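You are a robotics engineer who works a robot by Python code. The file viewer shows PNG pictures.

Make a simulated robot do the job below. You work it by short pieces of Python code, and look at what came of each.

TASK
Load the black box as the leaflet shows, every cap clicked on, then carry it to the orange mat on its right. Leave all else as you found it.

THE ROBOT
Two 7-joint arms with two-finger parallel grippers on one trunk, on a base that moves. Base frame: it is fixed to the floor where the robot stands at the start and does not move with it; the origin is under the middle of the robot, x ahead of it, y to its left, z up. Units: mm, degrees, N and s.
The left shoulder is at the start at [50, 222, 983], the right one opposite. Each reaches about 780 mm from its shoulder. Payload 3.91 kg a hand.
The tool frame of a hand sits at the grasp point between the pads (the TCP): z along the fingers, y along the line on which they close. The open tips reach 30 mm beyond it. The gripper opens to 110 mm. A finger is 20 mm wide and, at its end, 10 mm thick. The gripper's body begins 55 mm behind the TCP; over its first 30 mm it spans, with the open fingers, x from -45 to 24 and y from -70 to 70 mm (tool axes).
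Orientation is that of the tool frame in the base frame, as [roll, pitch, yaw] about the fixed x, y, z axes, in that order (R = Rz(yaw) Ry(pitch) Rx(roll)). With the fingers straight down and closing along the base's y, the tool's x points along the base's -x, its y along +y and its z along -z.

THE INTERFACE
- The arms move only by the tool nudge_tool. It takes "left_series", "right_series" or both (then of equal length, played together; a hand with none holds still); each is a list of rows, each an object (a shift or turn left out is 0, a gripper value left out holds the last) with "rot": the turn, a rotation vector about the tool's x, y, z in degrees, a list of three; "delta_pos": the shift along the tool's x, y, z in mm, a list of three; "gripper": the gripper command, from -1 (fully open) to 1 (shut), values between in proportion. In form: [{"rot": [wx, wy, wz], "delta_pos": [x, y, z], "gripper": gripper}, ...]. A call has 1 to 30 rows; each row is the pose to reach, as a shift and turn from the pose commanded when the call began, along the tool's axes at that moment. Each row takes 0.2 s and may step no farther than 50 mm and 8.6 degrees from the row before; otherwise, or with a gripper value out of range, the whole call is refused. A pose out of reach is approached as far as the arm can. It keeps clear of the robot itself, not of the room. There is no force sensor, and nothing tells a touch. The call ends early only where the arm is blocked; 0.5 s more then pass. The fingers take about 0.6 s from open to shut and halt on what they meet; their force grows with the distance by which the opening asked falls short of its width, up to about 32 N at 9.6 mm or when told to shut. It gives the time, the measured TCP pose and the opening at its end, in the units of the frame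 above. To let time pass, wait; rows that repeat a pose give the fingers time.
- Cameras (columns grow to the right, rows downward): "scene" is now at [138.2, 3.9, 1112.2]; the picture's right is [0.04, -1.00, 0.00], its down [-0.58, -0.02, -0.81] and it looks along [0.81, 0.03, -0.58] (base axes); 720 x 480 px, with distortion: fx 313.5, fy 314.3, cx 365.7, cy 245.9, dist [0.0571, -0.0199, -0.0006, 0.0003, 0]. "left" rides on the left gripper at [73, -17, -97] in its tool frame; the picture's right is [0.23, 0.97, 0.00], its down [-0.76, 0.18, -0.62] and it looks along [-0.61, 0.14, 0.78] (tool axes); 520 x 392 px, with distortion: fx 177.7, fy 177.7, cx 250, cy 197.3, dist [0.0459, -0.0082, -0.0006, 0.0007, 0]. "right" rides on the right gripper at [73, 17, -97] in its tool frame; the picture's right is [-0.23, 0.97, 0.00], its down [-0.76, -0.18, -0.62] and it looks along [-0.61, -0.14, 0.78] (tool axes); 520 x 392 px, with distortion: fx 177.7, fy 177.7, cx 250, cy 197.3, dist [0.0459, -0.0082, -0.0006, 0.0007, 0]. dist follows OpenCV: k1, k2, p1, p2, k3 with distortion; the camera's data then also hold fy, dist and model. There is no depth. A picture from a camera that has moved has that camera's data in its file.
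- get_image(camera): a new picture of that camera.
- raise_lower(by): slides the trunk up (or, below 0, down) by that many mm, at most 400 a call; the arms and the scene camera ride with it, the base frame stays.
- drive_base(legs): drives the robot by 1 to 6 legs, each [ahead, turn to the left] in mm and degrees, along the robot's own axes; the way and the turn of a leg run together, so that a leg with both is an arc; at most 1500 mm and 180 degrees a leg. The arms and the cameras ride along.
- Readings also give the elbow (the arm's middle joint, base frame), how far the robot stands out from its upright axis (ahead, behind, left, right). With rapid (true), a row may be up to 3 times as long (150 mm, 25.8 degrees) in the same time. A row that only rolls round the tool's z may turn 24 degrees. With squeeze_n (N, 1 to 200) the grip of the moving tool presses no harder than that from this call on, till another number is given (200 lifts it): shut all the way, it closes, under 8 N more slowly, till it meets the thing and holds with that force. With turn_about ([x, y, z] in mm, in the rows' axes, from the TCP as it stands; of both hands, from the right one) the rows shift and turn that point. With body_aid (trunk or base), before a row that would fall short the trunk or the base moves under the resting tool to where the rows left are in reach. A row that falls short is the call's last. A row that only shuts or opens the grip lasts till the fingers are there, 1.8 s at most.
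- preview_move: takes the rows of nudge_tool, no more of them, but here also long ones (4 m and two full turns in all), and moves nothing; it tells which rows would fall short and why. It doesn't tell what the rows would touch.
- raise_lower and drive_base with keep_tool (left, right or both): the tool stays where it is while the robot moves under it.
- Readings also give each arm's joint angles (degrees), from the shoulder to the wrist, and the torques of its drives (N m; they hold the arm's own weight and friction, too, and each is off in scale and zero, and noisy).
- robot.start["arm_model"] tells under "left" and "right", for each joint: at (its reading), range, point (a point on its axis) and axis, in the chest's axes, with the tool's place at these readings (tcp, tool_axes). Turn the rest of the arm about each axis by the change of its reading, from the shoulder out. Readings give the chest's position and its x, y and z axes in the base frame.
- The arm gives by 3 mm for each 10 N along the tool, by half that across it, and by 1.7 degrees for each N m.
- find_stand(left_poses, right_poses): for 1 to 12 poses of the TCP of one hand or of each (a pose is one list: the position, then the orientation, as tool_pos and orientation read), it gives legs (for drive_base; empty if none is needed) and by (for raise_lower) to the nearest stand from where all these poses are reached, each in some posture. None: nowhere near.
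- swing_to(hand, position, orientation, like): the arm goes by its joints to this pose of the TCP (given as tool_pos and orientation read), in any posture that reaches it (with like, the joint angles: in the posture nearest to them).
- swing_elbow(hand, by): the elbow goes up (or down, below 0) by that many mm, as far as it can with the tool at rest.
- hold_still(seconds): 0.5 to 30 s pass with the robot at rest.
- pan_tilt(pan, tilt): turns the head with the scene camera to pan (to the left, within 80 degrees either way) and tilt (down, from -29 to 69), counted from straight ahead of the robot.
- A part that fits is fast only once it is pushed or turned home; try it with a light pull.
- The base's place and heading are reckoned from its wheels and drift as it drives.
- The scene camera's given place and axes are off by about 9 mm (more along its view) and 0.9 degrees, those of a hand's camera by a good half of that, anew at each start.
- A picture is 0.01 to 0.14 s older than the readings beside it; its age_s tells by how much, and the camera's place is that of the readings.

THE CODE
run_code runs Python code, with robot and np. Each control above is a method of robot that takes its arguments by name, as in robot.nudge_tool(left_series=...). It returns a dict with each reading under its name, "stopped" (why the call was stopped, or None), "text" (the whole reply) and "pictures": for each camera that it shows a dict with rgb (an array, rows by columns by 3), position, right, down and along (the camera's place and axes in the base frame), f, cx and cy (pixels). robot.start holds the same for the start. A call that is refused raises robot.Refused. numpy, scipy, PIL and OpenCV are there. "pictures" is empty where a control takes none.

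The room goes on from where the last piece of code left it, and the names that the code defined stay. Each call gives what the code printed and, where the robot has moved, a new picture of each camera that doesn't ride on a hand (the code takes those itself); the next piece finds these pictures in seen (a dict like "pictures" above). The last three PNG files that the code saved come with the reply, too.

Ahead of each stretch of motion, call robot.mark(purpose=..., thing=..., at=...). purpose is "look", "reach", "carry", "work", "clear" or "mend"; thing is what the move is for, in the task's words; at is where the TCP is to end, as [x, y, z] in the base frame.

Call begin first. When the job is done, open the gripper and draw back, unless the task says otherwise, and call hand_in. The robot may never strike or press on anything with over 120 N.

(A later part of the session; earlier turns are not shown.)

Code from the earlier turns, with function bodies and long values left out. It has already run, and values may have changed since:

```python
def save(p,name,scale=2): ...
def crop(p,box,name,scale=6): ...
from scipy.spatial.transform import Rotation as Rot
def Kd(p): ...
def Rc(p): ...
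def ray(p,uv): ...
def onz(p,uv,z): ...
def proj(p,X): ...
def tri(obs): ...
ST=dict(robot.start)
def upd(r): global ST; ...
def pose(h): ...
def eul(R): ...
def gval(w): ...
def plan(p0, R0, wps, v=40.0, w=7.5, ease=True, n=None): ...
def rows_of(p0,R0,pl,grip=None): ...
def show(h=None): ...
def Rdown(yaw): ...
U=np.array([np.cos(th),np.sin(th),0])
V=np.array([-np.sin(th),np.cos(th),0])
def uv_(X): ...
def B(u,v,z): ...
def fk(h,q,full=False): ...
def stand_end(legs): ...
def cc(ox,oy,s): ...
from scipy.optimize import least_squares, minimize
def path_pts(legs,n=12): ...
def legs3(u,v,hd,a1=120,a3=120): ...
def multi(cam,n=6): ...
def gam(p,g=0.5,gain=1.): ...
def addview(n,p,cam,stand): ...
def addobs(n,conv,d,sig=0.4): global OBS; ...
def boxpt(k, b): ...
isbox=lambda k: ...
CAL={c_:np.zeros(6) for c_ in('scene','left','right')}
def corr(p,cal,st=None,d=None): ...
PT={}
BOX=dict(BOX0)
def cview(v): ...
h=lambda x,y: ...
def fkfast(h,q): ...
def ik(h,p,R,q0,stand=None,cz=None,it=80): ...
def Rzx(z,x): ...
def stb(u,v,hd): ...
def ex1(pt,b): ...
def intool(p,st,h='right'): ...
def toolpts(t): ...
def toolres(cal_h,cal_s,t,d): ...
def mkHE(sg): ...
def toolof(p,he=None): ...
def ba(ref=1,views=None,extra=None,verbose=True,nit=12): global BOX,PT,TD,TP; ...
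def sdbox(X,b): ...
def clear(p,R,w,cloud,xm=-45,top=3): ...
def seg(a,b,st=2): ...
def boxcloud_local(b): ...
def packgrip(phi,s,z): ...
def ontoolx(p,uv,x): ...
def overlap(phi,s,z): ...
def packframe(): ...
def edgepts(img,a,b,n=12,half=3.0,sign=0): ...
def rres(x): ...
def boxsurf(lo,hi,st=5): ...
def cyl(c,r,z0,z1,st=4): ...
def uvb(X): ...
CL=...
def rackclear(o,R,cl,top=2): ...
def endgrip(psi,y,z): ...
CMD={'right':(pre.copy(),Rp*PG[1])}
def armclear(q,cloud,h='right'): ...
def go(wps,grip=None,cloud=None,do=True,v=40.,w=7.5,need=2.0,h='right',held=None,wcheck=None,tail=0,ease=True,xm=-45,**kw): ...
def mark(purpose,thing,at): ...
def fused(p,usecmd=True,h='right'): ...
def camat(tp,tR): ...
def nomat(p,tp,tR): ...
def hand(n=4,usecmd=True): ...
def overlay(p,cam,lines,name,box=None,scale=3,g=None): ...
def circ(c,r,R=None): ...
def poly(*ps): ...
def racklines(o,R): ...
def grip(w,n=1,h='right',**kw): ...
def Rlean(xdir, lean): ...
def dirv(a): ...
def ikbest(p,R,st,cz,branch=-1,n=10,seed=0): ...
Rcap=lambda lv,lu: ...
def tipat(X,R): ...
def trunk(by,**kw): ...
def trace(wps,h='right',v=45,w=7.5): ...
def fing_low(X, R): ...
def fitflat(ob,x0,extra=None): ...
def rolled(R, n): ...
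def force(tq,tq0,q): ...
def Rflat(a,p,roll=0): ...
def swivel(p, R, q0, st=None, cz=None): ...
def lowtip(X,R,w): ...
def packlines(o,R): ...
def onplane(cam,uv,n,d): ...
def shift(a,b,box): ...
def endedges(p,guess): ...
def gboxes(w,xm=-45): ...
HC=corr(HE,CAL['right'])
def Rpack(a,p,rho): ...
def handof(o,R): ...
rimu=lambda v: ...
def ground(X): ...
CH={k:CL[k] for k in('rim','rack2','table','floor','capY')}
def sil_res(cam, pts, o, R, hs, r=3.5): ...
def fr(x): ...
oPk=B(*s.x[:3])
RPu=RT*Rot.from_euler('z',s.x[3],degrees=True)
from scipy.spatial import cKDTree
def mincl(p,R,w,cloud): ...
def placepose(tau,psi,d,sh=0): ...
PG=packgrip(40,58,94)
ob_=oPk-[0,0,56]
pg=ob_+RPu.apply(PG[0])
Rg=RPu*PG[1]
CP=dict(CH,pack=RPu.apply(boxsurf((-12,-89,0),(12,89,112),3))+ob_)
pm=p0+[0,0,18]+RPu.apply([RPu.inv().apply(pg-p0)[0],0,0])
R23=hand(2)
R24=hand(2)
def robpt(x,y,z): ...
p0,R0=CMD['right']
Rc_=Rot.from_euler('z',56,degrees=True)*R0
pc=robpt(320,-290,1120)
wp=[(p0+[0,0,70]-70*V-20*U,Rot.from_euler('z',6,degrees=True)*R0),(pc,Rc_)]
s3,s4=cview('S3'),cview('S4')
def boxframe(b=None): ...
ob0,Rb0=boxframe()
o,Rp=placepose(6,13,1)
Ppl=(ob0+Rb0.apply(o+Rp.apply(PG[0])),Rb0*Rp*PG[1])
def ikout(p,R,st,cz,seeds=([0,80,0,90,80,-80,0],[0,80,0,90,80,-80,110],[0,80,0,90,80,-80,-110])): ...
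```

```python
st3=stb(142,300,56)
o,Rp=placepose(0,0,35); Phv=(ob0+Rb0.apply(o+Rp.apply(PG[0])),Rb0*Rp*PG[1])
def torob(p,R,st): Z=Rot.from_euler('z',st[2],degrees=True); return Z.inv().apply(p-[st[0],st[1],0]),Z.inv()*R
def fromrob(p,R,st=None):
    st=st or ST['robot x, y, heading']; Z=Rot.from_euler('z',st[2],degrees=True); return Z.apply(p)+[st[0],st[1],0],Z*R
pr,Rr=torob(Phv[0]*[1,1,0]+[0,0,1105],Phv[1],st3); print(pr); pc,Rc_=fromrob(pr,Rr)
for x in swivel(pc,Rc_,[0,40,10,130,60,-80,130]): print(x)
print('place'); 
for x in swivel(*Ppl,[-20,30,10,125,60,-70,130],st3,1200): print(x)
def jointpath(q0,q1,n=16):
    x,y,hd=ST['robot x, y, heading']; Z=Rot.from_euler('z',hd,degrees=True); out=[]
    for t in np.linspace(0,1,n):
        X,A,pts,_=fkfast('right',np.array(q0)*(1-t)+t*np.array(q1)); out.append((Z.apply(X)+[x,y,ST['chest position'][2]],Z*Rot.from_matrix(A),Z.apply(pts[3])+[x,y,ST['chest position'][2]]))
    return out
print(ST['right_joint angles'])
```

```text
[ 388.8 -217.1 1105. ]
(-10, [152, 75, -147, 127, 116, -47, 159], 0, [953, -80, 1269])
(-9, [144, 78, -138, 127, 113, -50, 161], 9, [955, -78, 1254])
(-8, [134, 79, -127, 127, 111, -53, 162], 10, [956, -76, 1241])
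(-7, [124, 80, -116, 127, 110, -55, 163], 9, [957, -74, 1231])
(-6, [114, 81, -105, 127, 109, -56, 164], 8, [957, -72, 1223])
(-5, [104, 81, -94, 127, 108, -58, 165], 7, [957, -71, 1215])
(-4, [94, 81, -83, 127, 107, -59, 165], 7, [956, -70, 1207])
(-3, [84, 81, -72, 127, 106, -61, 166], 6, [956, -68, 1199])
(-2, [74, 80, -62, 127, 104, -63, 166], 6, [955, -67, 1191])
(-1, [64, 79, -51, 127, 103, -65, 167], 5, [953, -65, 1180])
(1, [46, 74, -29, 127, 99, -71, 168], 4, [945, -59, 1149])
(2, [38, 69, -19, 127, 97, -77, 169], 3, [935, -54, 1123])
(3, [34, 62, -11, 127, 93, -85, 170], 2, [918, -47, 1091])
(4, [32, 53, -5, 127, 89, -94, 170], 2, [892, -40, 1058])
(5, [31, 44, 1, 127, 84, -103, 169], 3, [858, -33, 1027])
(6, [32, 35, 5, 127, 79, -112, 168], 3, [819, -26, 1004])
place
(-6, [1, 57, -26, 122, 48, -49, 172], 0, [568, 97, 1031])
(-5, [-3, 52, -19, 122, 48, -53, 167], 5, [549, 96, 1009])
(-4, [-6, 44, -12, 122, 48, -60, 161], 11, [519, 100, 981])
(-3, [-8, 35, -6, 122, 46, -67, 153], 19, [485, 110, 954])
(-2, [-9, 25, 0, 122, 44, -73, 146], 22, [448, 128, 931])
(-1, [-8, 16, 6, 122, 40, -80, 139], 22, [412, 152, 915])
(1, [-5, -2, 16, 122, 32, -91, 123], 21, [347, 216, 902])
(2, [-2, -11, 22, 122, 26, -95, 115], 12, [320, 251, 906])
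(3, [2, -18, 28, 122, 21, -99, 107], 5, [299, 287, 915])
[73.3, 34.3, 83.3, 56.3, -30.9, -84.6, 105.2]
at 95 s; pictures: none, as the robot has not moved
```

```python
PKT=PG[1].inv().apply(boxsurf((-12,-89,0),(12,89,112),22)-PG[0])   # pack in the tool's frame
GT=np.vstack([boxsurf(b[:,0],b[:,1],25) for b in gboxes(24).values()])
def simswing(q0,q1):
    p0_,p1_=jointpath(q0,q1,2)[0][0],jointpath(q0,q1,2)[1][0]; d=(p1_-p0_)/np.linalg.norm(p1_-p0_)
    for p,R,el in jointpath(q0,q1,11):
        X=R.apply(np.vstack([PKT,GT]))+p; up=(R*PG[1].inv()).apply([0,0,1])
        print(np.round(uv_(p)),'low',np.round(uv_(X[X[:,2].argmin()])),'tilt',round(np.degrees(np.arccos(up[2]))),'off',round(np.linalg.norm(np.cross(p-p0_,d))),'elbow',np.round(uv_(el)))
q0=ST['right_joint angles']
for qa in([114,81,-105,127,-71,56,-16],[46,74,-29,127,-81,71,-12],[32,53,-5,127,-91,94,-10]):
    q1=ik('right',pc,Rc_,qa,it=9)[0]; print(q1); simswing(q0,q1)
print('place, other branch')
for x in swivel(*Ppl,[-8,35,-6,122,-134,67,-27],st3,1200): print(x)
```

```text
[ 114.2   81.1 -104.9  126.9  -71.4   56.2  -15.9]
[1073.  281. 1010.] low [1085.  270.  893.] tilt 0 off 0 elbow [ 809.   55. 1135.]
[1187.  233. 1155.] low [1265.  391. 1052.] tilt 39 off 179 elbow [ 828.   52. 1161.]
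[1228.  164. 1338.] low [1178.  123. 1289.] tilt 77 off 379 elbow [ 845.   45. 1184.]
[1179.   94. 1519.] low [1007.   91. 1398.] tilt 114 off 549 elbow [ 861.   35. 1203.]
[1051.   49. 1651.] low [ 976.   58. 1455.] tilt 144 off 648 elbow [ 875.   24. 1219.]
[ 882.   43. 1706.] low [ 924.   34. 1500.] tilt 146 off 656 elbow [ 890.   11. 1231.]
[ 720.   75. 1673.] low [ 750.   71. 1465.] tilt 118 off 582 elbow [ 904.   -3. 1238.]
[ 603.  123. 1565.] low [ 735.   97. 1404.] tilt 87 off 454 elbow [ 918.  -19. 1240.]
[ 548.  159. 1412.] low [ 465.  188. 1333.] tilt 55 off 302 elbow [ 931.  -35. 1238.]
[ 553.  158. 1248.] low [ 519.  182. 1137.] tilt 26 off 148 elbow [ 945.  -53. 1232.]
[ 596.  112. 1105.] low [604.  97. 988.] tilt 0 off 0 elbow [ 957.  -72. 1222.]
[ 45.7  73.9 -29.4 126.9 -80.6  71.4 -11.7]
[1073.  281. 1010.] low [1085.  270.  893.] tilt 0 off 0 elbow [ 809.   55. 1135.]
[1192.  218. 1085.] low [1269.  365.  967.] tilt 36 off 134 elbow [ 827.   46. 1132.]
[1256.  152. 1213.] low [1409.  264. 1140.] tilt 73 off 289 elbow [ 845.   36. 1131.]
[1245.  104. 1365.] low [1055.   99. 1275.] tilt 110 off 431 elbow [ 860.   25. 1130.]
[1159.   87. 1500.] low [1048.   75. 1322.] tilt 145 off 529 elbow [ 875.   14. 1130.]
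[1018.  102. 1581.] low [1016.   59. 1375.] tilt 160 off 561 elbow [ 889.    3. 1131.]
[ 858.  135. 1585.] low [ 844.   99. 1379.] tilt 131 off 523 elbow [ 902.   -9. 1133.]
[ 715.  168. 1513.] low [ 813.  113. 1336.] tilt 97 off 425 elbow [ 914.  -21. 1135.]
[ 617.  181. 1386.] low [ 796.  119. 1296.] tilt 62 off 290 elbow [ 925.  -33. 1139.]
[ 579.  162. 1239.] low [ 535.  178. 1130.] tilt 30 off 142 elbow [ 935.  -46. 1143.]
[ 596.  112. 1105.] low [604.  97. 988.] tilt 0 off 0 elbow [ 945.  -59. 1149.]
[ 31.5  53.   -4.7 126.9 -91.3  93.6 -10.1]
[1073.  281. 1010.] low [1085.  270.  893.] tilt 0 off 0 elbow [ 809.   55. 1135.]
[1183.  225. 1062.] low [1260.  370.  941.] tilt 36 off 112 elbow [ 818.   48. 1124.]
[1247.  168. 1170.] low [1399.  279. 1092.] tilt 73 off 244 elbow [ 828.   40. 1113.]
[1242.  130. 1306.] low [1052.  119. 1219.] tilt 110 off 369 elbow [ 836.   32. 1104.]
[1166.  122. 1432.] low [1054.   98. 1256.] tilt 147 off 458 elbow [ 845.   23. 1095.]
[1036.  139. 1510.] low [1033.   83. 1307.] tilt 163 off 491 elbow [ 853.   13. 1087.]
[ 883.  167. 1518.] low [ 866.  113. 1316.] tilt 133 off 461 elbow [ 861.    4. 1079.]
[ 742.  188. 1457.] low [ 838.  121. 1283.] tilt 97 off 377 elbow [ 868.   -6. 1073.]
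[ 640.  187. 1347.] low [ 818.  122. 1258.] tilt 63 off 257 elbow [ 876.  -17. 1067.]
[ 592.  160. 1220.] low [ 547.  170. 1111.] tilt 30 off 124 elbow [ 884.  -28. 1061.]
code68:8: RuntimeWarning: invalid value encountered in arccos
  print(np.round(uv_(p)),'low',np.round(uv_(X[X[:,2].argmin()])),'tilt',round(np.degrees(np.arccos(up[2]))),'off',round(np.linalg.norm(np.cross(p-p0_,d))),'elbow',np.round(uv_(el)))
Traceback (most recent call last):
  File "code68", line 11, in <module>
    q1=ik('right',pc,Rc_,qa,it=9)[0]; print(q1); simswing(q0,q1)
                                                 ~~~~~~~~^^^^^^^
  File "code68", line 8, in simswing
    print(np.round(uv_(p)),'low',np.round(uv_(X[X[:,2].argmin()])),'tilt',round(np.degrees(np.arccos(up[2]))),'off',round(np.linalg.norm(np.cross(p-p0_,d))),'elbow',np.round(uv_(el)))
                                                                          ~~~~~^^^^^^^^^^^^^^^^^^^^^^^^^^^^^^
ValueError: cannot convert float NaN to integer
at 95 s; pictures: none, as the robot has not moved
```

```python
def simswing(q0,q1,pr_=False,pts=None):
    jp=jointpath(q0,q1,21); p0_,p1_=jp[0][0],jp[-1][0]; d=(p1_-p0_)/np.linalg.norm(p1_-p0_); off=0;tilt=0;low=1e9;lows=[]
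    for p,R,el in jp:
        X=R.apply(np.vstack([PKT,GT]) if pts is None else pts)+p; up=(R*PG[1].inv()).apply([0,0,1])
        off=max(off,np.linalg.norm(np.cross(p-p0_,d))); tilt=max(tilt,np.degrees(np.arccos(np.clip(up[2],-1,1)))); low=min(low,X[:,2].min()); lows.append(np.round(uv_(X[X[:,2].argmin()])))
    if pr_: print(np.array(lows)[::2].T)
    return round(off),round(tilt),round(low)
p0,R0=CMD['right']
pl1=p0+[0,0,60]-130*V-40*U; q1_=ik('right',pl1,R0,q0,it=12)[0]; print(q1_)
for rel in(15,35,50):
  Rc_=Rot.from_euler('z',rel+14,degrees=True)*R0; pc=robpt(420,-260,1062)
  for k,qq,m,el in swivel(pc,Rc_,[10,40,5,115,60,-80,140])[::2]: print(rel,qq,m,el,simswing(q1_,qq))
```

```text
[  73.9   25.4   80.1   96.8  -34.4 -113.2   90.8]
50 [143, 79, -146, 122, 107, -44, 162] 1 [959, -81, 1243] (550, 106, 944)
50 [124, 82, -124, 122, 103, -48, 164] 8 [961, -81, 1222] (517, 99, 950)
50 [103, 84, -103, 122, 101, -51, 165] 7 [962, -80, 1208] (484, 92, 938)
50 [83, 84, -81, 122, 100, -53, 165] 7 [962, -80, 1197] (444, 85, 946)
50 [62, 83, -59, 122, 98, -56, 166] 6 [961, -80, 1184] (402, 78, 941)
50 [43, 80, -37, 122, 96, -60, 166] 6 [959, -79, 1164] (357, 71, 948)
50 [27, 72, -17, 122, 91, -68, 167] 5 [949, -77, 1124] (301, 61, 946)
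50 [21, 48, 3, 122, 78, -94, 164] 8 [882, -65, 1021] (205, 41, 943)
50 [24, 30, 12, 122, 66, -112, 158] 3 [805, -53, 974] (151, 28, 941)
at 95 s; pictures: none, as the robot has not moved
```

```python
best=[]
for rel in(35,50):
 for pu in(10,25):
  for xy in((340,-370),(400,-300)):
    Rc_=Rot.from_euler('z',rel+14,degrees=True)*R0*Rot.from_euler('y',pu,degrees=True); pc=robpt(*xy,1020)
    for k,qq,m,el in swivel(pc,Rc_,[15,15,20,115,45,-95,135]):
        if m>=12: best.append((simswing(q0,qq),rel,pu,xy,qq,m,el))
print((R0*Rot.from_euler('y',25,degrees=True)).apply([0,0,1]))
for b in sorted(best,key=lambda a:a[0][0])[:25]: print(b)
```

```text
[ 0.3  0.8 -0.4]
((30, 26, 888), 35, 25, (340, -370), [-8, 17, 53, 125, 83, -94, 135], 19, [802, -211, 922])
((40, 26, 891), 50, 25, (340, -370), [-10, 28, 48, 115, 96, -95, 127], 20, [851, -199, 947])
((46, 26, 892), 35, 25, (400, -300), [8, 2, 41, 128, 61, -101, 136], 14, [704, -153, 908])
((48, 25, 893), 35, 25, (400, -300), [2, 10, 37, 128, 65, -92, 140], 16, [747, -172, 910])
((50, 28, 888), 35, 25, (340, -370), [-16, 23, 50, 125, 88, -84, 136], 19, [838, -236, 940])
((62, 30, 891), 50, 25, (340, -370), [-18, 35, 46, 115, 102, -86, 125], 29, [885, -219, 971])
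((63, 24, 893), 50, 25, (400, -300), [5, 17, 36, 119, 78, -99, 133], 16, [775, -145, 921])
((65, 21, 891), 35, 10, (340, -370), [-8, 27, 47, 128, 76, -100, 145], 15, [843, -191, 942])
((66, 17, 893), 35, 10, (400, -300), [7, 17, 30, 129, 57, -103, 151], 12, [775, -135, 924])
((76, 27, 893), 50, 25, (400, -300), [0, 24, 32, 119, 83, -89, 134], 25, [817, -160, 933])
((81, 32, 893), 35, 25, (400, -300), [-10, 26, 30, 128, 74, -74, 147], 16, [835, -200, 938])
((81, 25, 893), 50, 10, (340, -370), [-12, 38, 43, 119, 90, -96, 135], 19, [890, -188, 977])
((87, 21, 893), 50, 10, (400, -300), [8, 26, 28, 121, 72, -103, 142], 12, [811, -121, 941])
((92, 26, 891), 35, 10, (340, -370), [-16, 34, 46, 128, 81, -90, 147], 16, [878, -213, 966])
((95, 32, 893), 50, 25, (400, -300), [-5, 32, 29, 119, 88, -80, 135], 25, [857, -172, 953])
((100, 37, 887), 35, 25, (340, -370), [-33, 36, 48, 125, 97, -65, 135], 19, [905, -270, 997])
((106, 39, 890), 50, 25, (340, -370), [-34, 47, 45, 115, 114, -69, 120], 29, [939, -242, 1033])
((107, 30, 892), 50, 10, (340, -370), [-20, 45, 43, 119, 95, -87, 135], 25, [920, -204, 1006])
((107, 26, 893), 50, 10, (400, -300), [3, 34, 25, 121, 77, -94, 145], 21, [852, -133, 960])
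((109, 38, 893), 35, 25, (400, -300), [-15, 34, 28, 128, 77, -64, 150], 16, [876, -207, 964])
((114, 28, 893), 35, 10, (400, -300), [-3, 34, 24, 129, 67, -86, 160], 12, [861, -156, 959])
((124, 42, 887), 35, 25, (340, -370), [-41, 42, 48, 125, 103, -56, 133], 19, [931, -278, 1032])
((124, 43, 889), 50, 25, (340, -370), [-43, 52, 46, 115, 120, -62, 116], 23, [959, -246, 1067])
((137, 32, 893), 50, 10, (400, -300), [-1, 43, 22, 121, 82, -85, 147], 23, [890, -142, 986])
((144, 36, 889), 35, 10, (340, -370), [-33, 46, 48, 128, 89, -72, 149], 16, [937, -241, 1029])
at 95 s; pictures: none, as the robot has not moved
```

```python
mark('carry','cold pack',robpt(340,-370,1060))
trunk(36)
p0,R0=CMD['right']; Ru=R0*Rot.from_euler('y',20,degrees=True)
r=go([(p0+[0,0,30]-170*V-30*U,Ru)],v=35,w=5)
Rc_=Rot.from_euler('z',64,degrees=True)*R0*Rot.from_euler('y',25,degrees=True); pc=robpt(340,-370,1060)
q0=ST['right_joint angles']; q1=ik('right',pc,Rc_,[-10,28,48,115,96,-95,127],it=9)[0]; print(q1,simswing(q0,q1,True))
posts=np.vstack([cyl(B(974,282,0),25,860,927),cyl(B(911,323,0),25,860,927),CL['tubes']])
kd=cKDTree(posts); dmin=min(kd.query(R.apply(np.vstack([PKT,GT]))+p)[0].min() for p,R,el in jointpath(q0,q1,21)); print('nearest',dmin)
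if dmin>45:
    r=upd(robot.swing_to(hand='right',position=[float(x) for x in pc],orientation=[float(x) for x in eul(Rc_)],like=[float(x) for x in q1])); CMD['right']=(pc,Rc_); show('right'); print(ST['stands out'])
    R25=hand(2); overlay(R25,HC,[PG[1].inv().apply(poly((12,89,112),(12,-89,112),(-12,-89,112),(-12,89,112),(12,89,112))-PG[0])],'b.png',None,2)
```

```text
trunk 34.5 err [ 1.4  0.6 -1.4]
err [ 1.5 -0.6 -0.5] 0.4 w 23.5 q [  78.3   30.    99.8  103.5  -23.7 -115.1   72.4] cz 1235.4
[[1055. 1077. 1105. 1111. 1095. 1056. 1000.  931.  857.  783.  716.]
 [ 140.  135.  141.  158.  183.  210.  229.  233.  216.  175.  112.]
 [ 962.  985. 1016. 1047. 1070. 1078. 1069. 1044. 1010.  975.  949.]]
[ -9.8  28.9  48.  115.8  96.3 -95.5 127.7] (115, 42, 949)
nearest 83.34053340134706
Traceback (most recent call last):
  File "code71", line 11, in <module>
    r=upd(robot.swing_to(hand='right',position=[float(x) for x in pc],orientation=[float(x) for x in eul(Rc_)],like=[float(x) for x in q1])); CMD['right']=(pc,Rc_); show('right'); print(ST['stands out'])
          ~~~~~~~~~~~~~~^^^^^^^^^^^^^^^^^^^^^^^^^^^^^^^^^^^^^^^^^^^^^^^^^^^^^^^^^^^^^^^^^^^^^^^^^^^^^^^^^^^^^^^^^^^^^^^^^^^^^^^^^^^^^^^^^^^
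Refused: it found no way there; nothing moved
at 98 s; pictures: scene
```

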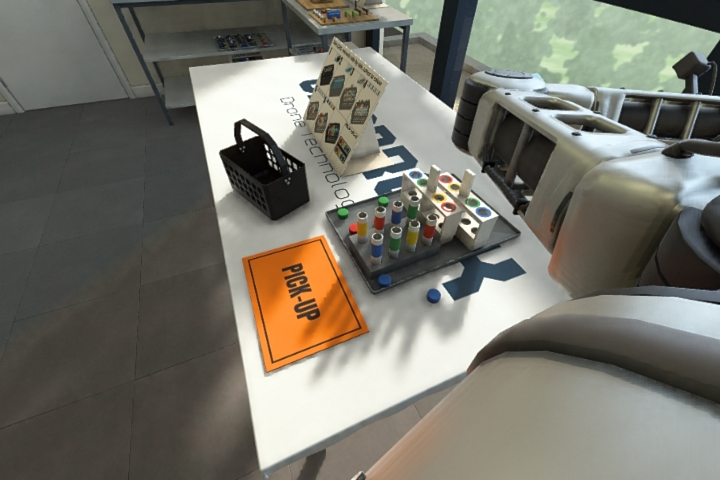

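```python
show('right'); p0,R0=CMD['right']
def pv(wps,v=40,w=7.5):
    pl=plan(*CMD['right'],wps,v,w); return len(pl),robot.preview_move(right_series=rows_of(*CMD['right'],pl))['text']
print(pv([(pc,Rc_)]))
for x in swivel(p0,R0,ST['right_joint angles']): print(x)
for yw,pu in((-20,0),(-15,15),(-30,10)):
    R_=Rot.from_euler('z',yw,degrees=True)*R0*Rot.from_euler('y',pu,degrees=True); print(yw,pu)
    print([ (qq[5],qq[6],el[2]) for k,qq,m,el in swivel(p0,R_,ST['right_joint angles'])])
```

```text
right [1000.1 -321.5 1076.5] [-179.9  -59.7   67.9] w 23.5 q [  78.3   30.    99.8  103.5  -23.7 -115.1   72.4] elb [ 746.7 -258.8 1183.3]
(10, 'every row is in reach')
(-14, [170, 48, 102, 104, -86, -55, 32], 0, [909, -113, 1418])
(-13, [170, 48, 102, 104, -86, -55, 32], 0, [909, -113, 1418])
(-12, [170, 48, 102, 104, -86, -55, 32], 0, [909, -113, 1418])
(-11, [170, 48, 102, 104, -86, -55, 32], 0, [909, -113, 1418])
(-10, [170, 48, 102, 104, -86, -55, 32], 0, [909, -113, 1418])
(-9, [170, 48, 102, 104, -86, -55, 32], 0, [909, -113, 1418])
(-8, [170, 48, 102, 104, -86, -55, 32], 0, [909, -113, 1418])
(-7, [170, 48, 102, 104, -86, -55, 32], 0, [909, -113, 1418])
(-6, [170, 48, 102, 104, -86, -55, 32], 0, [909, -113, 1418])
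(-5, [170, 48, 102, 104, -86, -55, 32], 0, [909, -113, 1418])
(-4, [170, 48, 102, 104, -86, -55, 32], 0, [909, -113, 1418])
(-3, [164, 47, 103, 104, -83, -58, 33], 6, [901, -96, 1417])
(-2, [153, 45, 104, 104, -77, -66, 35], 17, [884, -61, 1409])
(-1, [143, 43, 105, 104, -72, -75, 37], 27, [867, -29, 1395])
(1, [122, 38, 106, 104, -60, -90, 44], 25, [834, 27, 1346])
(2, [112, 36, 105, 104, -53, -97, 49], 18, [819, 47, 1314])
(3, [102, 34, 104, 104, -46, -104, 54], 11, [807, 61, 1279])
(4, [93, 32, 102, 104, -38, -109, 60], 6, [797, 68, 1242])
(5, [84, 31, 101, 104, -29, -113, 67], 2, [790, 69, 1205])
-20 0
[(-73, 170, 993), (-79, 163, 977), (-86, 156, 970), (-91, 148, 971), (-96, 140, 981), (-99, 131, 999), (-102, 122, 1023), (-103, 114, 1052), (-103, 104, 1086), (-103, 96, 1124), (-101, 87, 1164), (-98, 78, 1207), (-94, 70, 1250), (-89, 62, 1293), (-76, 47, 1367), (-69, 40, 1396), (-62, 34, 1417), (-55, 27, 1430), (-48, 20, 1435), (-45, 18, 1435), (-45, 18, 1435), (-45, 18, 1435), (-45, 18, 1435), (-45, 18, 1435), (-45, 18, 1435), (-45, 18, 1435), (-45, 18, 1435), (-45, 18, 1435)]
-15 15
[(-66, 12, 1400), (-66, 12, 1400), (-66, 12, 1400), (-66, 12, 1400), (-66, 12, 1400), (-66, 12, 1400), (-66, 12, 1400), (-66, 12, 1400), (-66, 12, 1400), (-66, 12, 1400), (-66, 12, 1400), (-69, 14, 1400), (-76, 19, 1394), (-82, 25, 1383), (-94, 38, 1340), (-98, 45, 1310), (-102, 53, 1276), (-105, 61, 1239), (-107, 70, 1201), (-108, 78, 1162), (-107, 87, 1125), (-106, 96, 1088), (-103, 104, 1053), (-99, 112, 1022), (-94, 120, 995), (-88, 127, 975), (-81, 134, 961), (-74, 140, 956)]
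-30 10
[(-62, 172, 963), (-62, 172, 963), (-62, 172, 963), (-63, 172, 963), (-64, 170, 960), (-69, 160, 953), (-74, 151, 955), (-79, 142, 966), (-82, 133, 985), (-86, 124, 1011), (-88, 114, 1044), (-90, 105, 1082), (-91, 95, 1123), (-90, 86, 1167), (-88, 67, 1256), (-85, 57, 1297), (-82, 48, 1335), (-78, 39, 1367), (-73, 30, 1392), (-69, 21, 1409), (-64, 13, 1418), (-59, 5, 1420), (-57, 2, 1419), (-57, 2, 1419), (-57, 2, 1419), (-57, 2, 1419), (-57, 2, 1419), (-57, 2, 1419)]
at 98 s; pictures: scene
```

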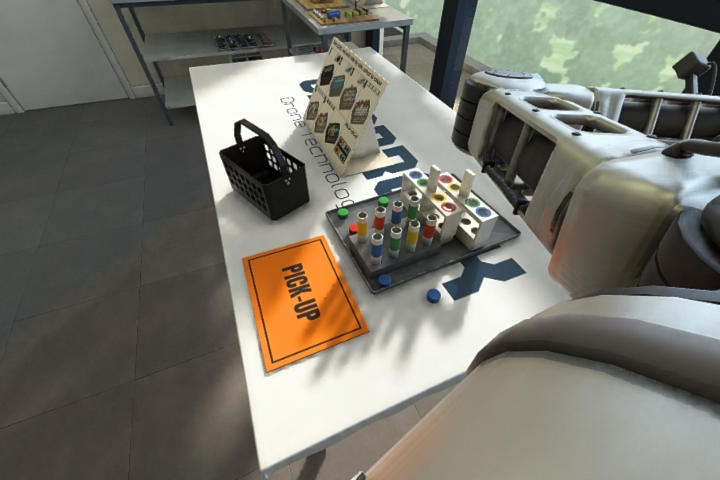

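```python
mark('carry','cold pack',pc)
R_=Rot.from_euler('z',-15,degrees=True)*R0*Rot.from_euler('y',5,degrees=True)
r=go([(p0+5*U-[0,0,10],R_)],w=6)
r=upd(robot.swing_elbow(hand='right',by=-205)); show('right'); print(pose('right')[0]-CMD['right'][0])
trace([(pc,Rc_)],v=40); print(pv([(pc,Rc_)]))
```

```text
err [ 1.5 -0.7  0.2] 0.4 w 23.5 q [  82.3   24.8  105.3  111.3  -17.6 -103.3   74.1] cz 1235.4
right [1004.7 -323.1 1067.3] [-179.5  -65.    52.8] w 23.5 q [ 27.7  18.4  87.4 111.4  30.  -96.8 126.8] elb [ 678.9 -363.3  995.8]
[ 1.5 -0.2  0.3]
0.05 [ 24.  18.  87. 113.  35. -98. 128.] 0.0 17 [768. -72. 984.]
0.14 [  18.   17.   85.  114.   43. -100.  130.] 0.0 15 [773. -98. 973.]
0.23 [ 10.  17.  82. 115.  53. -99. 134.] 0.0 16 [ 783. -131.  964.]
0.32 [  3.  18.  78. 116.  62. -96. 136.] 0.0 19 [ 796. -165.  961.]
0.41 [ -4.  19.  74. 116.  71. -93. 137.] 0.0 22 [ 810. -194.  963.]
0.5 [-10.  21.  70. 116.  78. -90. 136.] 0.0 25 [ 825. -217.  969.]
0.59 [-15.  23.  67. 117.  85. -88. 135.] 0.0 27 [ 840. -232.  977.]
0.68 [-18.  26.  62. 117.  90. -86. 133.] 0.0 27 [ 855. -241.  987.]
0.77 [-20.  29.  58. 117.  95. -84. 131.] 0.0 27 [ 869. -243.  997.]
0.86 [-22.  32.  53. 116.  99. -83. 128.] 0.0 28 [ 882. -240. 1007.]
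0.95 [-22.  36.  48. 116. 103. -82. 126.] 0.0 28 [ 894. -232. 1016.]
1.0 [-22.  38.  45. 116. 105. -81. 125.] 0.0 28 [ 903. -227. 1024.]
(12, 'every row is in reach')
at 102 s; pictures: scene
```

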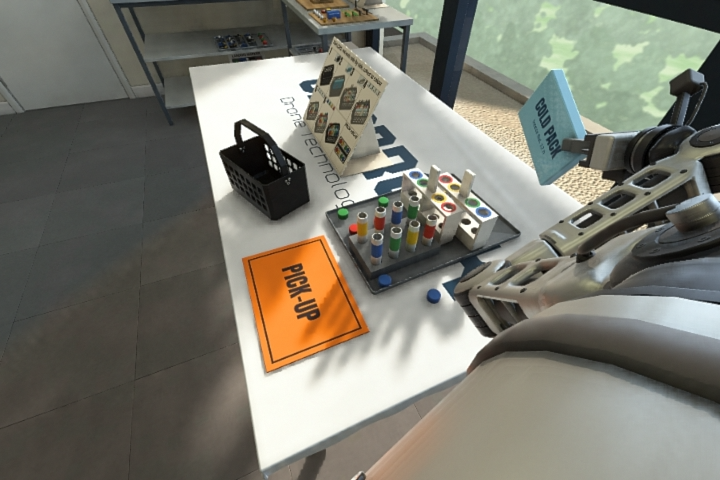

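```python
def heldpack(p,R,cloud):
    Xs=np.vstack(list(cloud.values())); Xl=PG[1].apply(R.inv().apply(Xs-p))+PG[0]
    return round(float(sdbox(Xl,np.array([(-12,12),(-89,89),(0,112.)])).min()),1),'pack','any'
r=go([(pc,Rc_)],cloud={'posts':posts},held=heldpack,need=30)
def drive(legs,**kw):
    st0=list(ST['robot x, y, heading']); pr=torob(*CMD['right'],st0); r=upd(robot.drive_base(legs=[[float(a),float(t)] for a,t in legs],**kw))
    if not kw.get('keep_tool'): CMD['right']=fromrob(*pr)
    x,y,hd=ST['robot x, y, heading']; print('at',uv_(np.array([x,y,0]))[:2],round(hd+23.8,1),'tool err',pose('right')[0]-CMD['right'][0],[l for l in r['text'].split('\n') if 'short' in l]); return r
if r:
    def f(z): return path_pts([[-65,74],[z[0],0],[380,-89],[z[1],0]])[-1][:2]-[122,130]
    z=least_squares(f,[150,280]).x; legs=[[-65,74],[z[0],0],[380,-89],[z[1],0]]; print(legs)
    pp=path_pts(legs); d=np.hypot(np.maximum(403-pp[:,0],0),np.maximum(-80-pp[:,1],0)); print(d[::4])
    mark('carry','cold pack',B(520,450,1060))
    r=drive(legs)
```

```text
clear (70.9, 'pack', 'any', 0.24) arm 230 jm 13
err [0.2 0.9 2.4] 0.5 w 23.5 q [ -7.5  27.5  48.4 115.7  94.5 -98.1 127.9] cz 1237.4
[[-65, 74], [np.float64(171.47154080362785), 0], [380, -89], [np.float64(248.7790902312106), 0]]
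[247.1 264.8 275.8 278.4 278.5 278.6 283.7 290.9 287.8 277.2 278.2 279.8]
at [ 97.2 120.7] 93.7 tool err [3.3 1.1 0.9] ['cut short: leg 3']
at 115 s; pictures: scene
```

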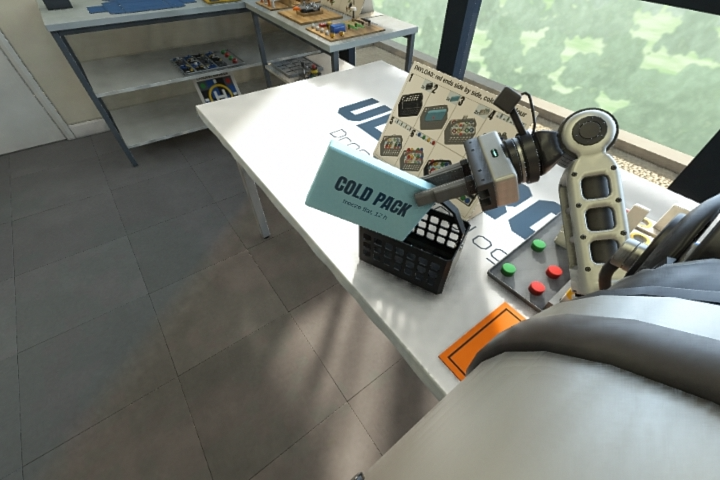

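```python
S10=multi('scene',4); R26=hand(3)
crop(gam(S10,0.6,1.4),(290,80,560,310),'a.png',5.5); crop(S10,(420,220,600,390),'b.png',6); overlay(R26,R26['cam'],[],'c.png',None,2.5)
```

```text
at 115 s; pictures: a.png, b.png, c.png
```

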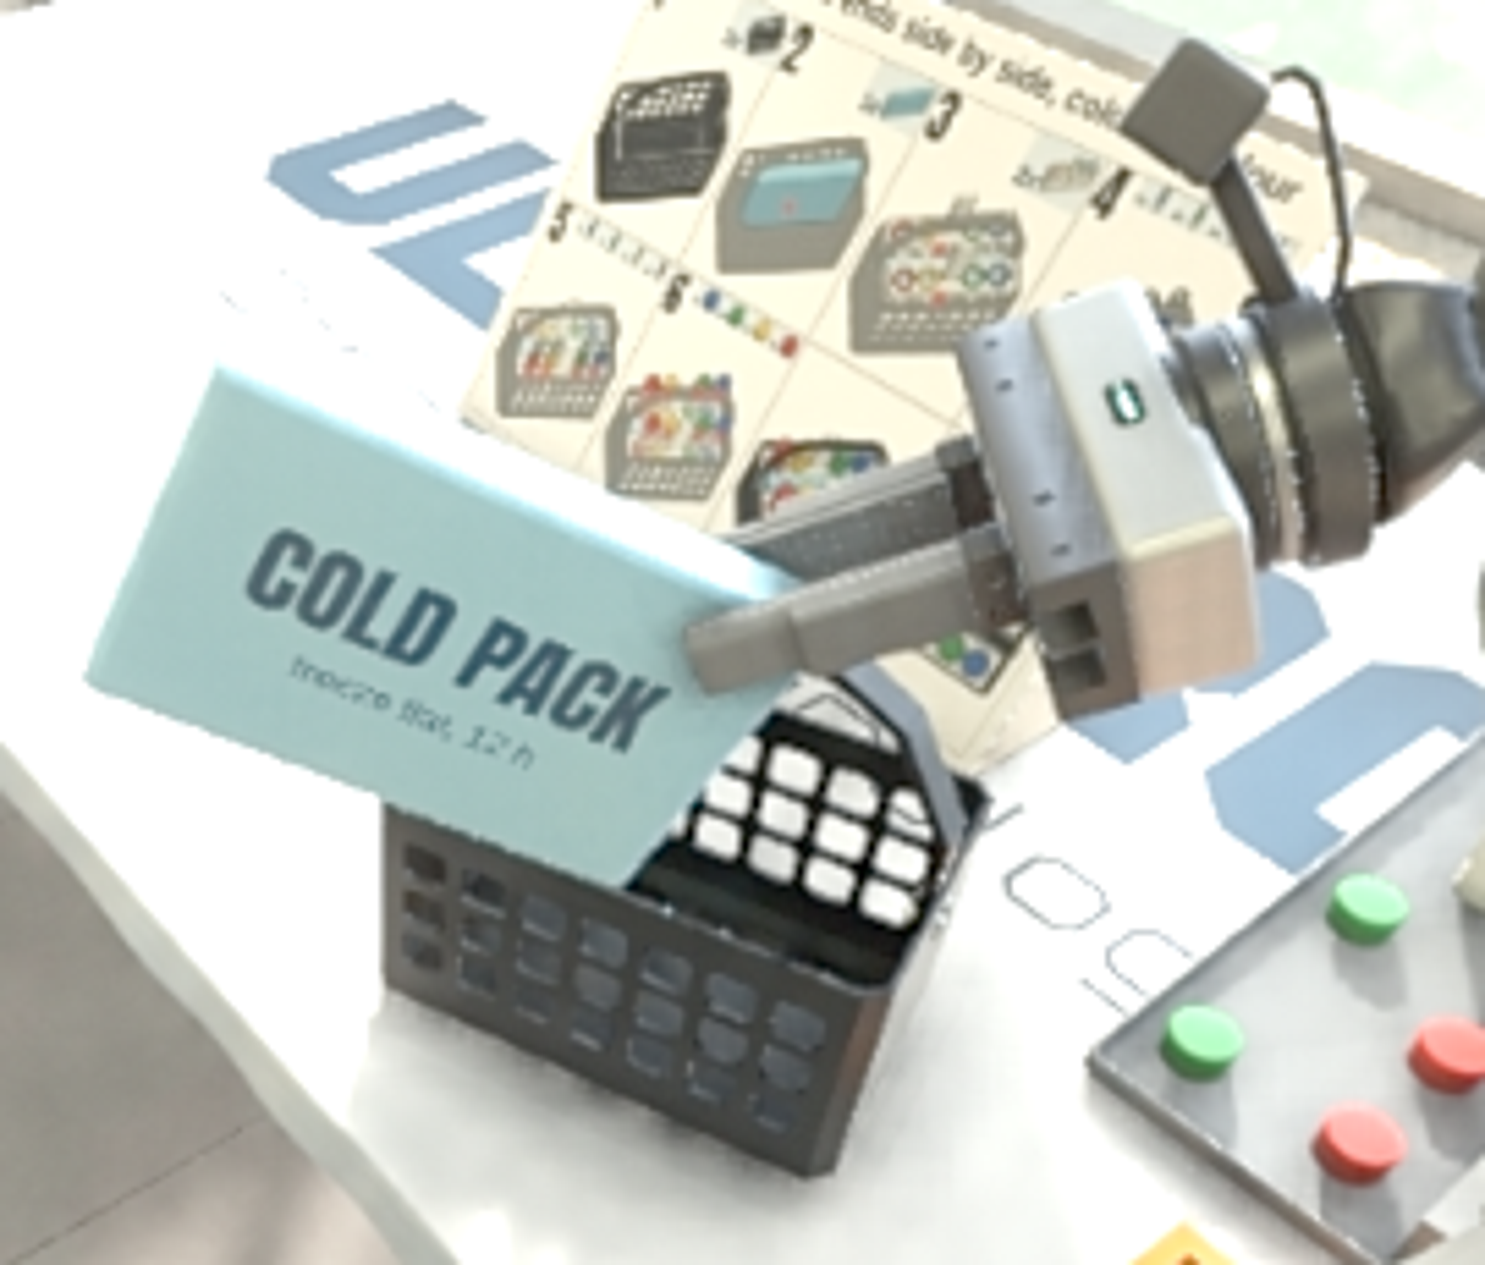

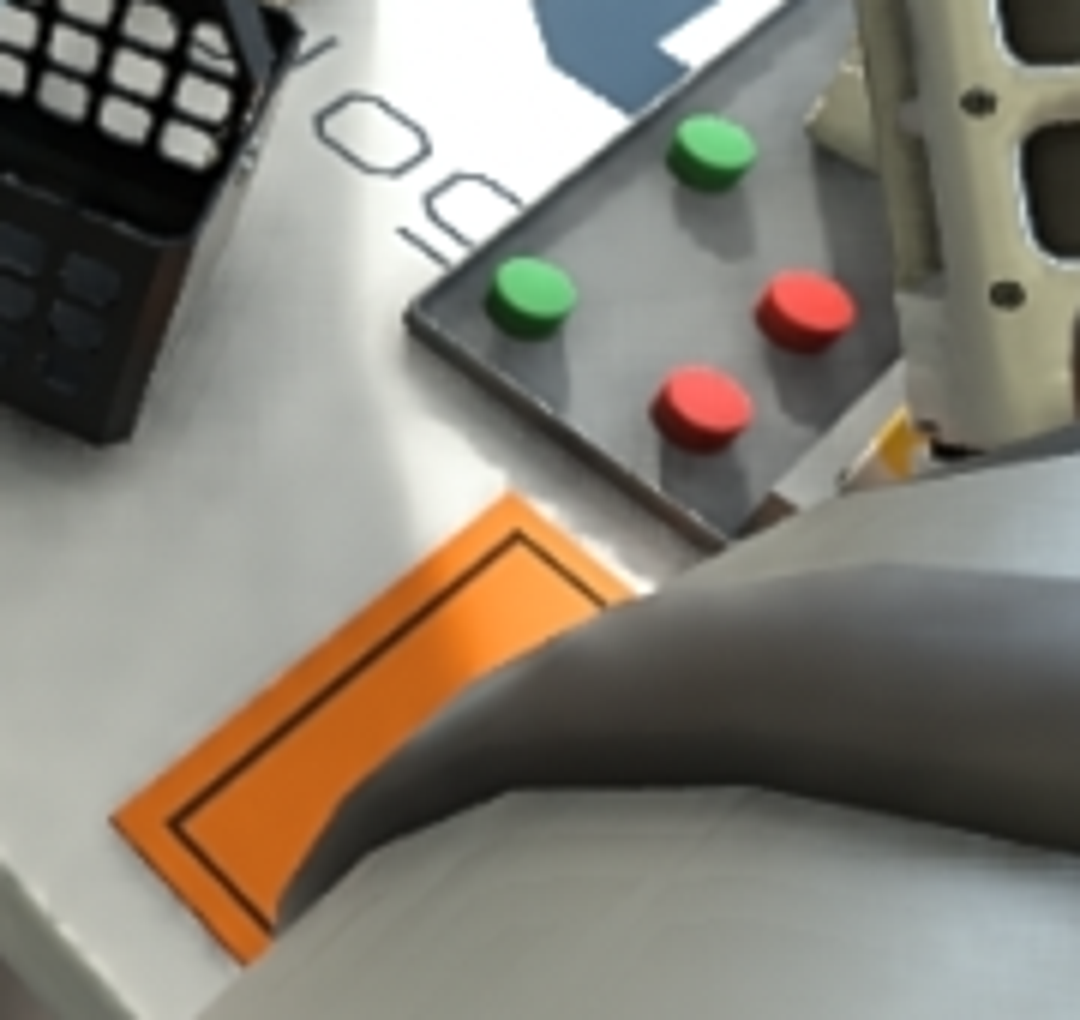

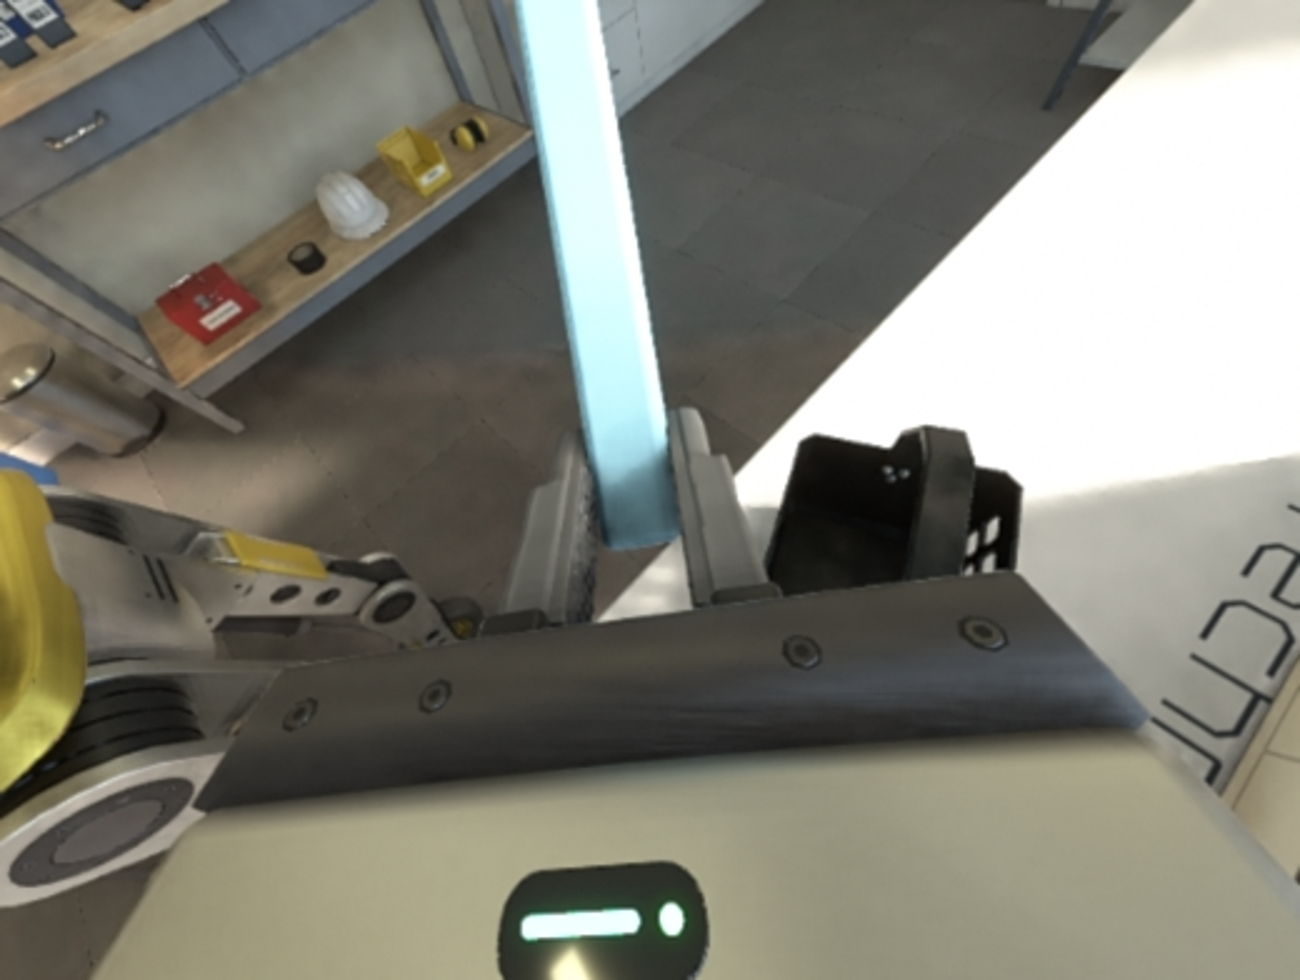

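```python
s10=corr(S10,CAL['scene']); kb=cc(420,220,6); ka=cc(290,80,5.5)
pairs=[(PT['matFL'],kb(511,490)),(PT['matNL'],kb(108,822)),(boxpt('g_nRn',BOX),ka(810,1178)),(boxpt('g_nRe',BOX),ka(833,1167)),(boxpt('g_nLn',BOX),ka(388,985)),(boxpt('b_fRe',BOX),ka(988,798)),(boxpt('b_nRn',BOX),ka(852,995))]
for X,q in pairs: print(uv_(X)[:2],uv_(onz(s10,q,X[2]+1.5)-X)[:2])
print('edge',[uv_(onz(s10,q,751))[:2] for q in(ka(5,745),ka(450,1255),(196,106))])
# the pack in the hand, from the side
st=intool(s10,{'right_tool_pos':R26['T'][0],'right_orientation':eul(R26['T'][1])})
for q in((85,683),(628,888),(218,368),(690,628),(708,694)):
    X=onplane(st,ka(*q),np.array([0,1.,0]),-10.5 if q[0] not in(690,708) else -22); print(PG[1].apply(X)+PG[0],X)
```

```text
[635.6 369.9] [-14.1  -2.5]
[426.2 360.7] [-16.3  -5.2]
[521.8 468. ] [-13.1  -4.4]
[531.8 464.3] [-11.4  -1.9]
[437.5 648.9] [-17.9  -4.6]
[635.8 512.7] [-18.8  -1.6]
[521.8 468. ] [-21.4  -2.3]
edge [array([343.4, 882. ]), array([363.9, 514.5]), array([ 303.5, 1679.6])]
[-10.5  86.2   1.9] [ 51.3 -10.5 193.2]
[-10.5 -92.6   3.2] [-84.8 -10.5  77.3]
[-10.5  88.1 111.4] [123.1 -10.5 110.6]
[-22.  -48.3 106. ] [ 15.2 -22.   27. ]
[-22.  -64.8  89.4] [ -8.2 -22.   29.2]
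at 115 s; pictures: none, as the robot has not moved
```

```python
def f(z): return path_pts([[z[0],0],[z[1],-37.7]])[-1][:2]-[131,298]
z=least_squares(f,[40,140]).x; print(z)
mark('carry','cold pack',B(620,370,1060))
r=drive([[z[0],0],[z[1],-37.7]]); print(ST['stands out'],ST['chest position'])
S11=multi('scene',5); R27=hand(4)
crop(gam(S11,0.55,1.8),(200,130,420,350),'a.png',6); overlay(R27,R27['cam'],[],'c.png',None,2.5,g=(0.6,1.4))
```

```text
[ 42.4 142.5]
at [129.1 296.7] 56.1 tool err [3.8 0.8 0.9] []
[379.0, 293.0, 540.0, 560.0] [241.2, 220.4, 1237.5]
at 118 s; pictures: scene, a.png, c.png
```

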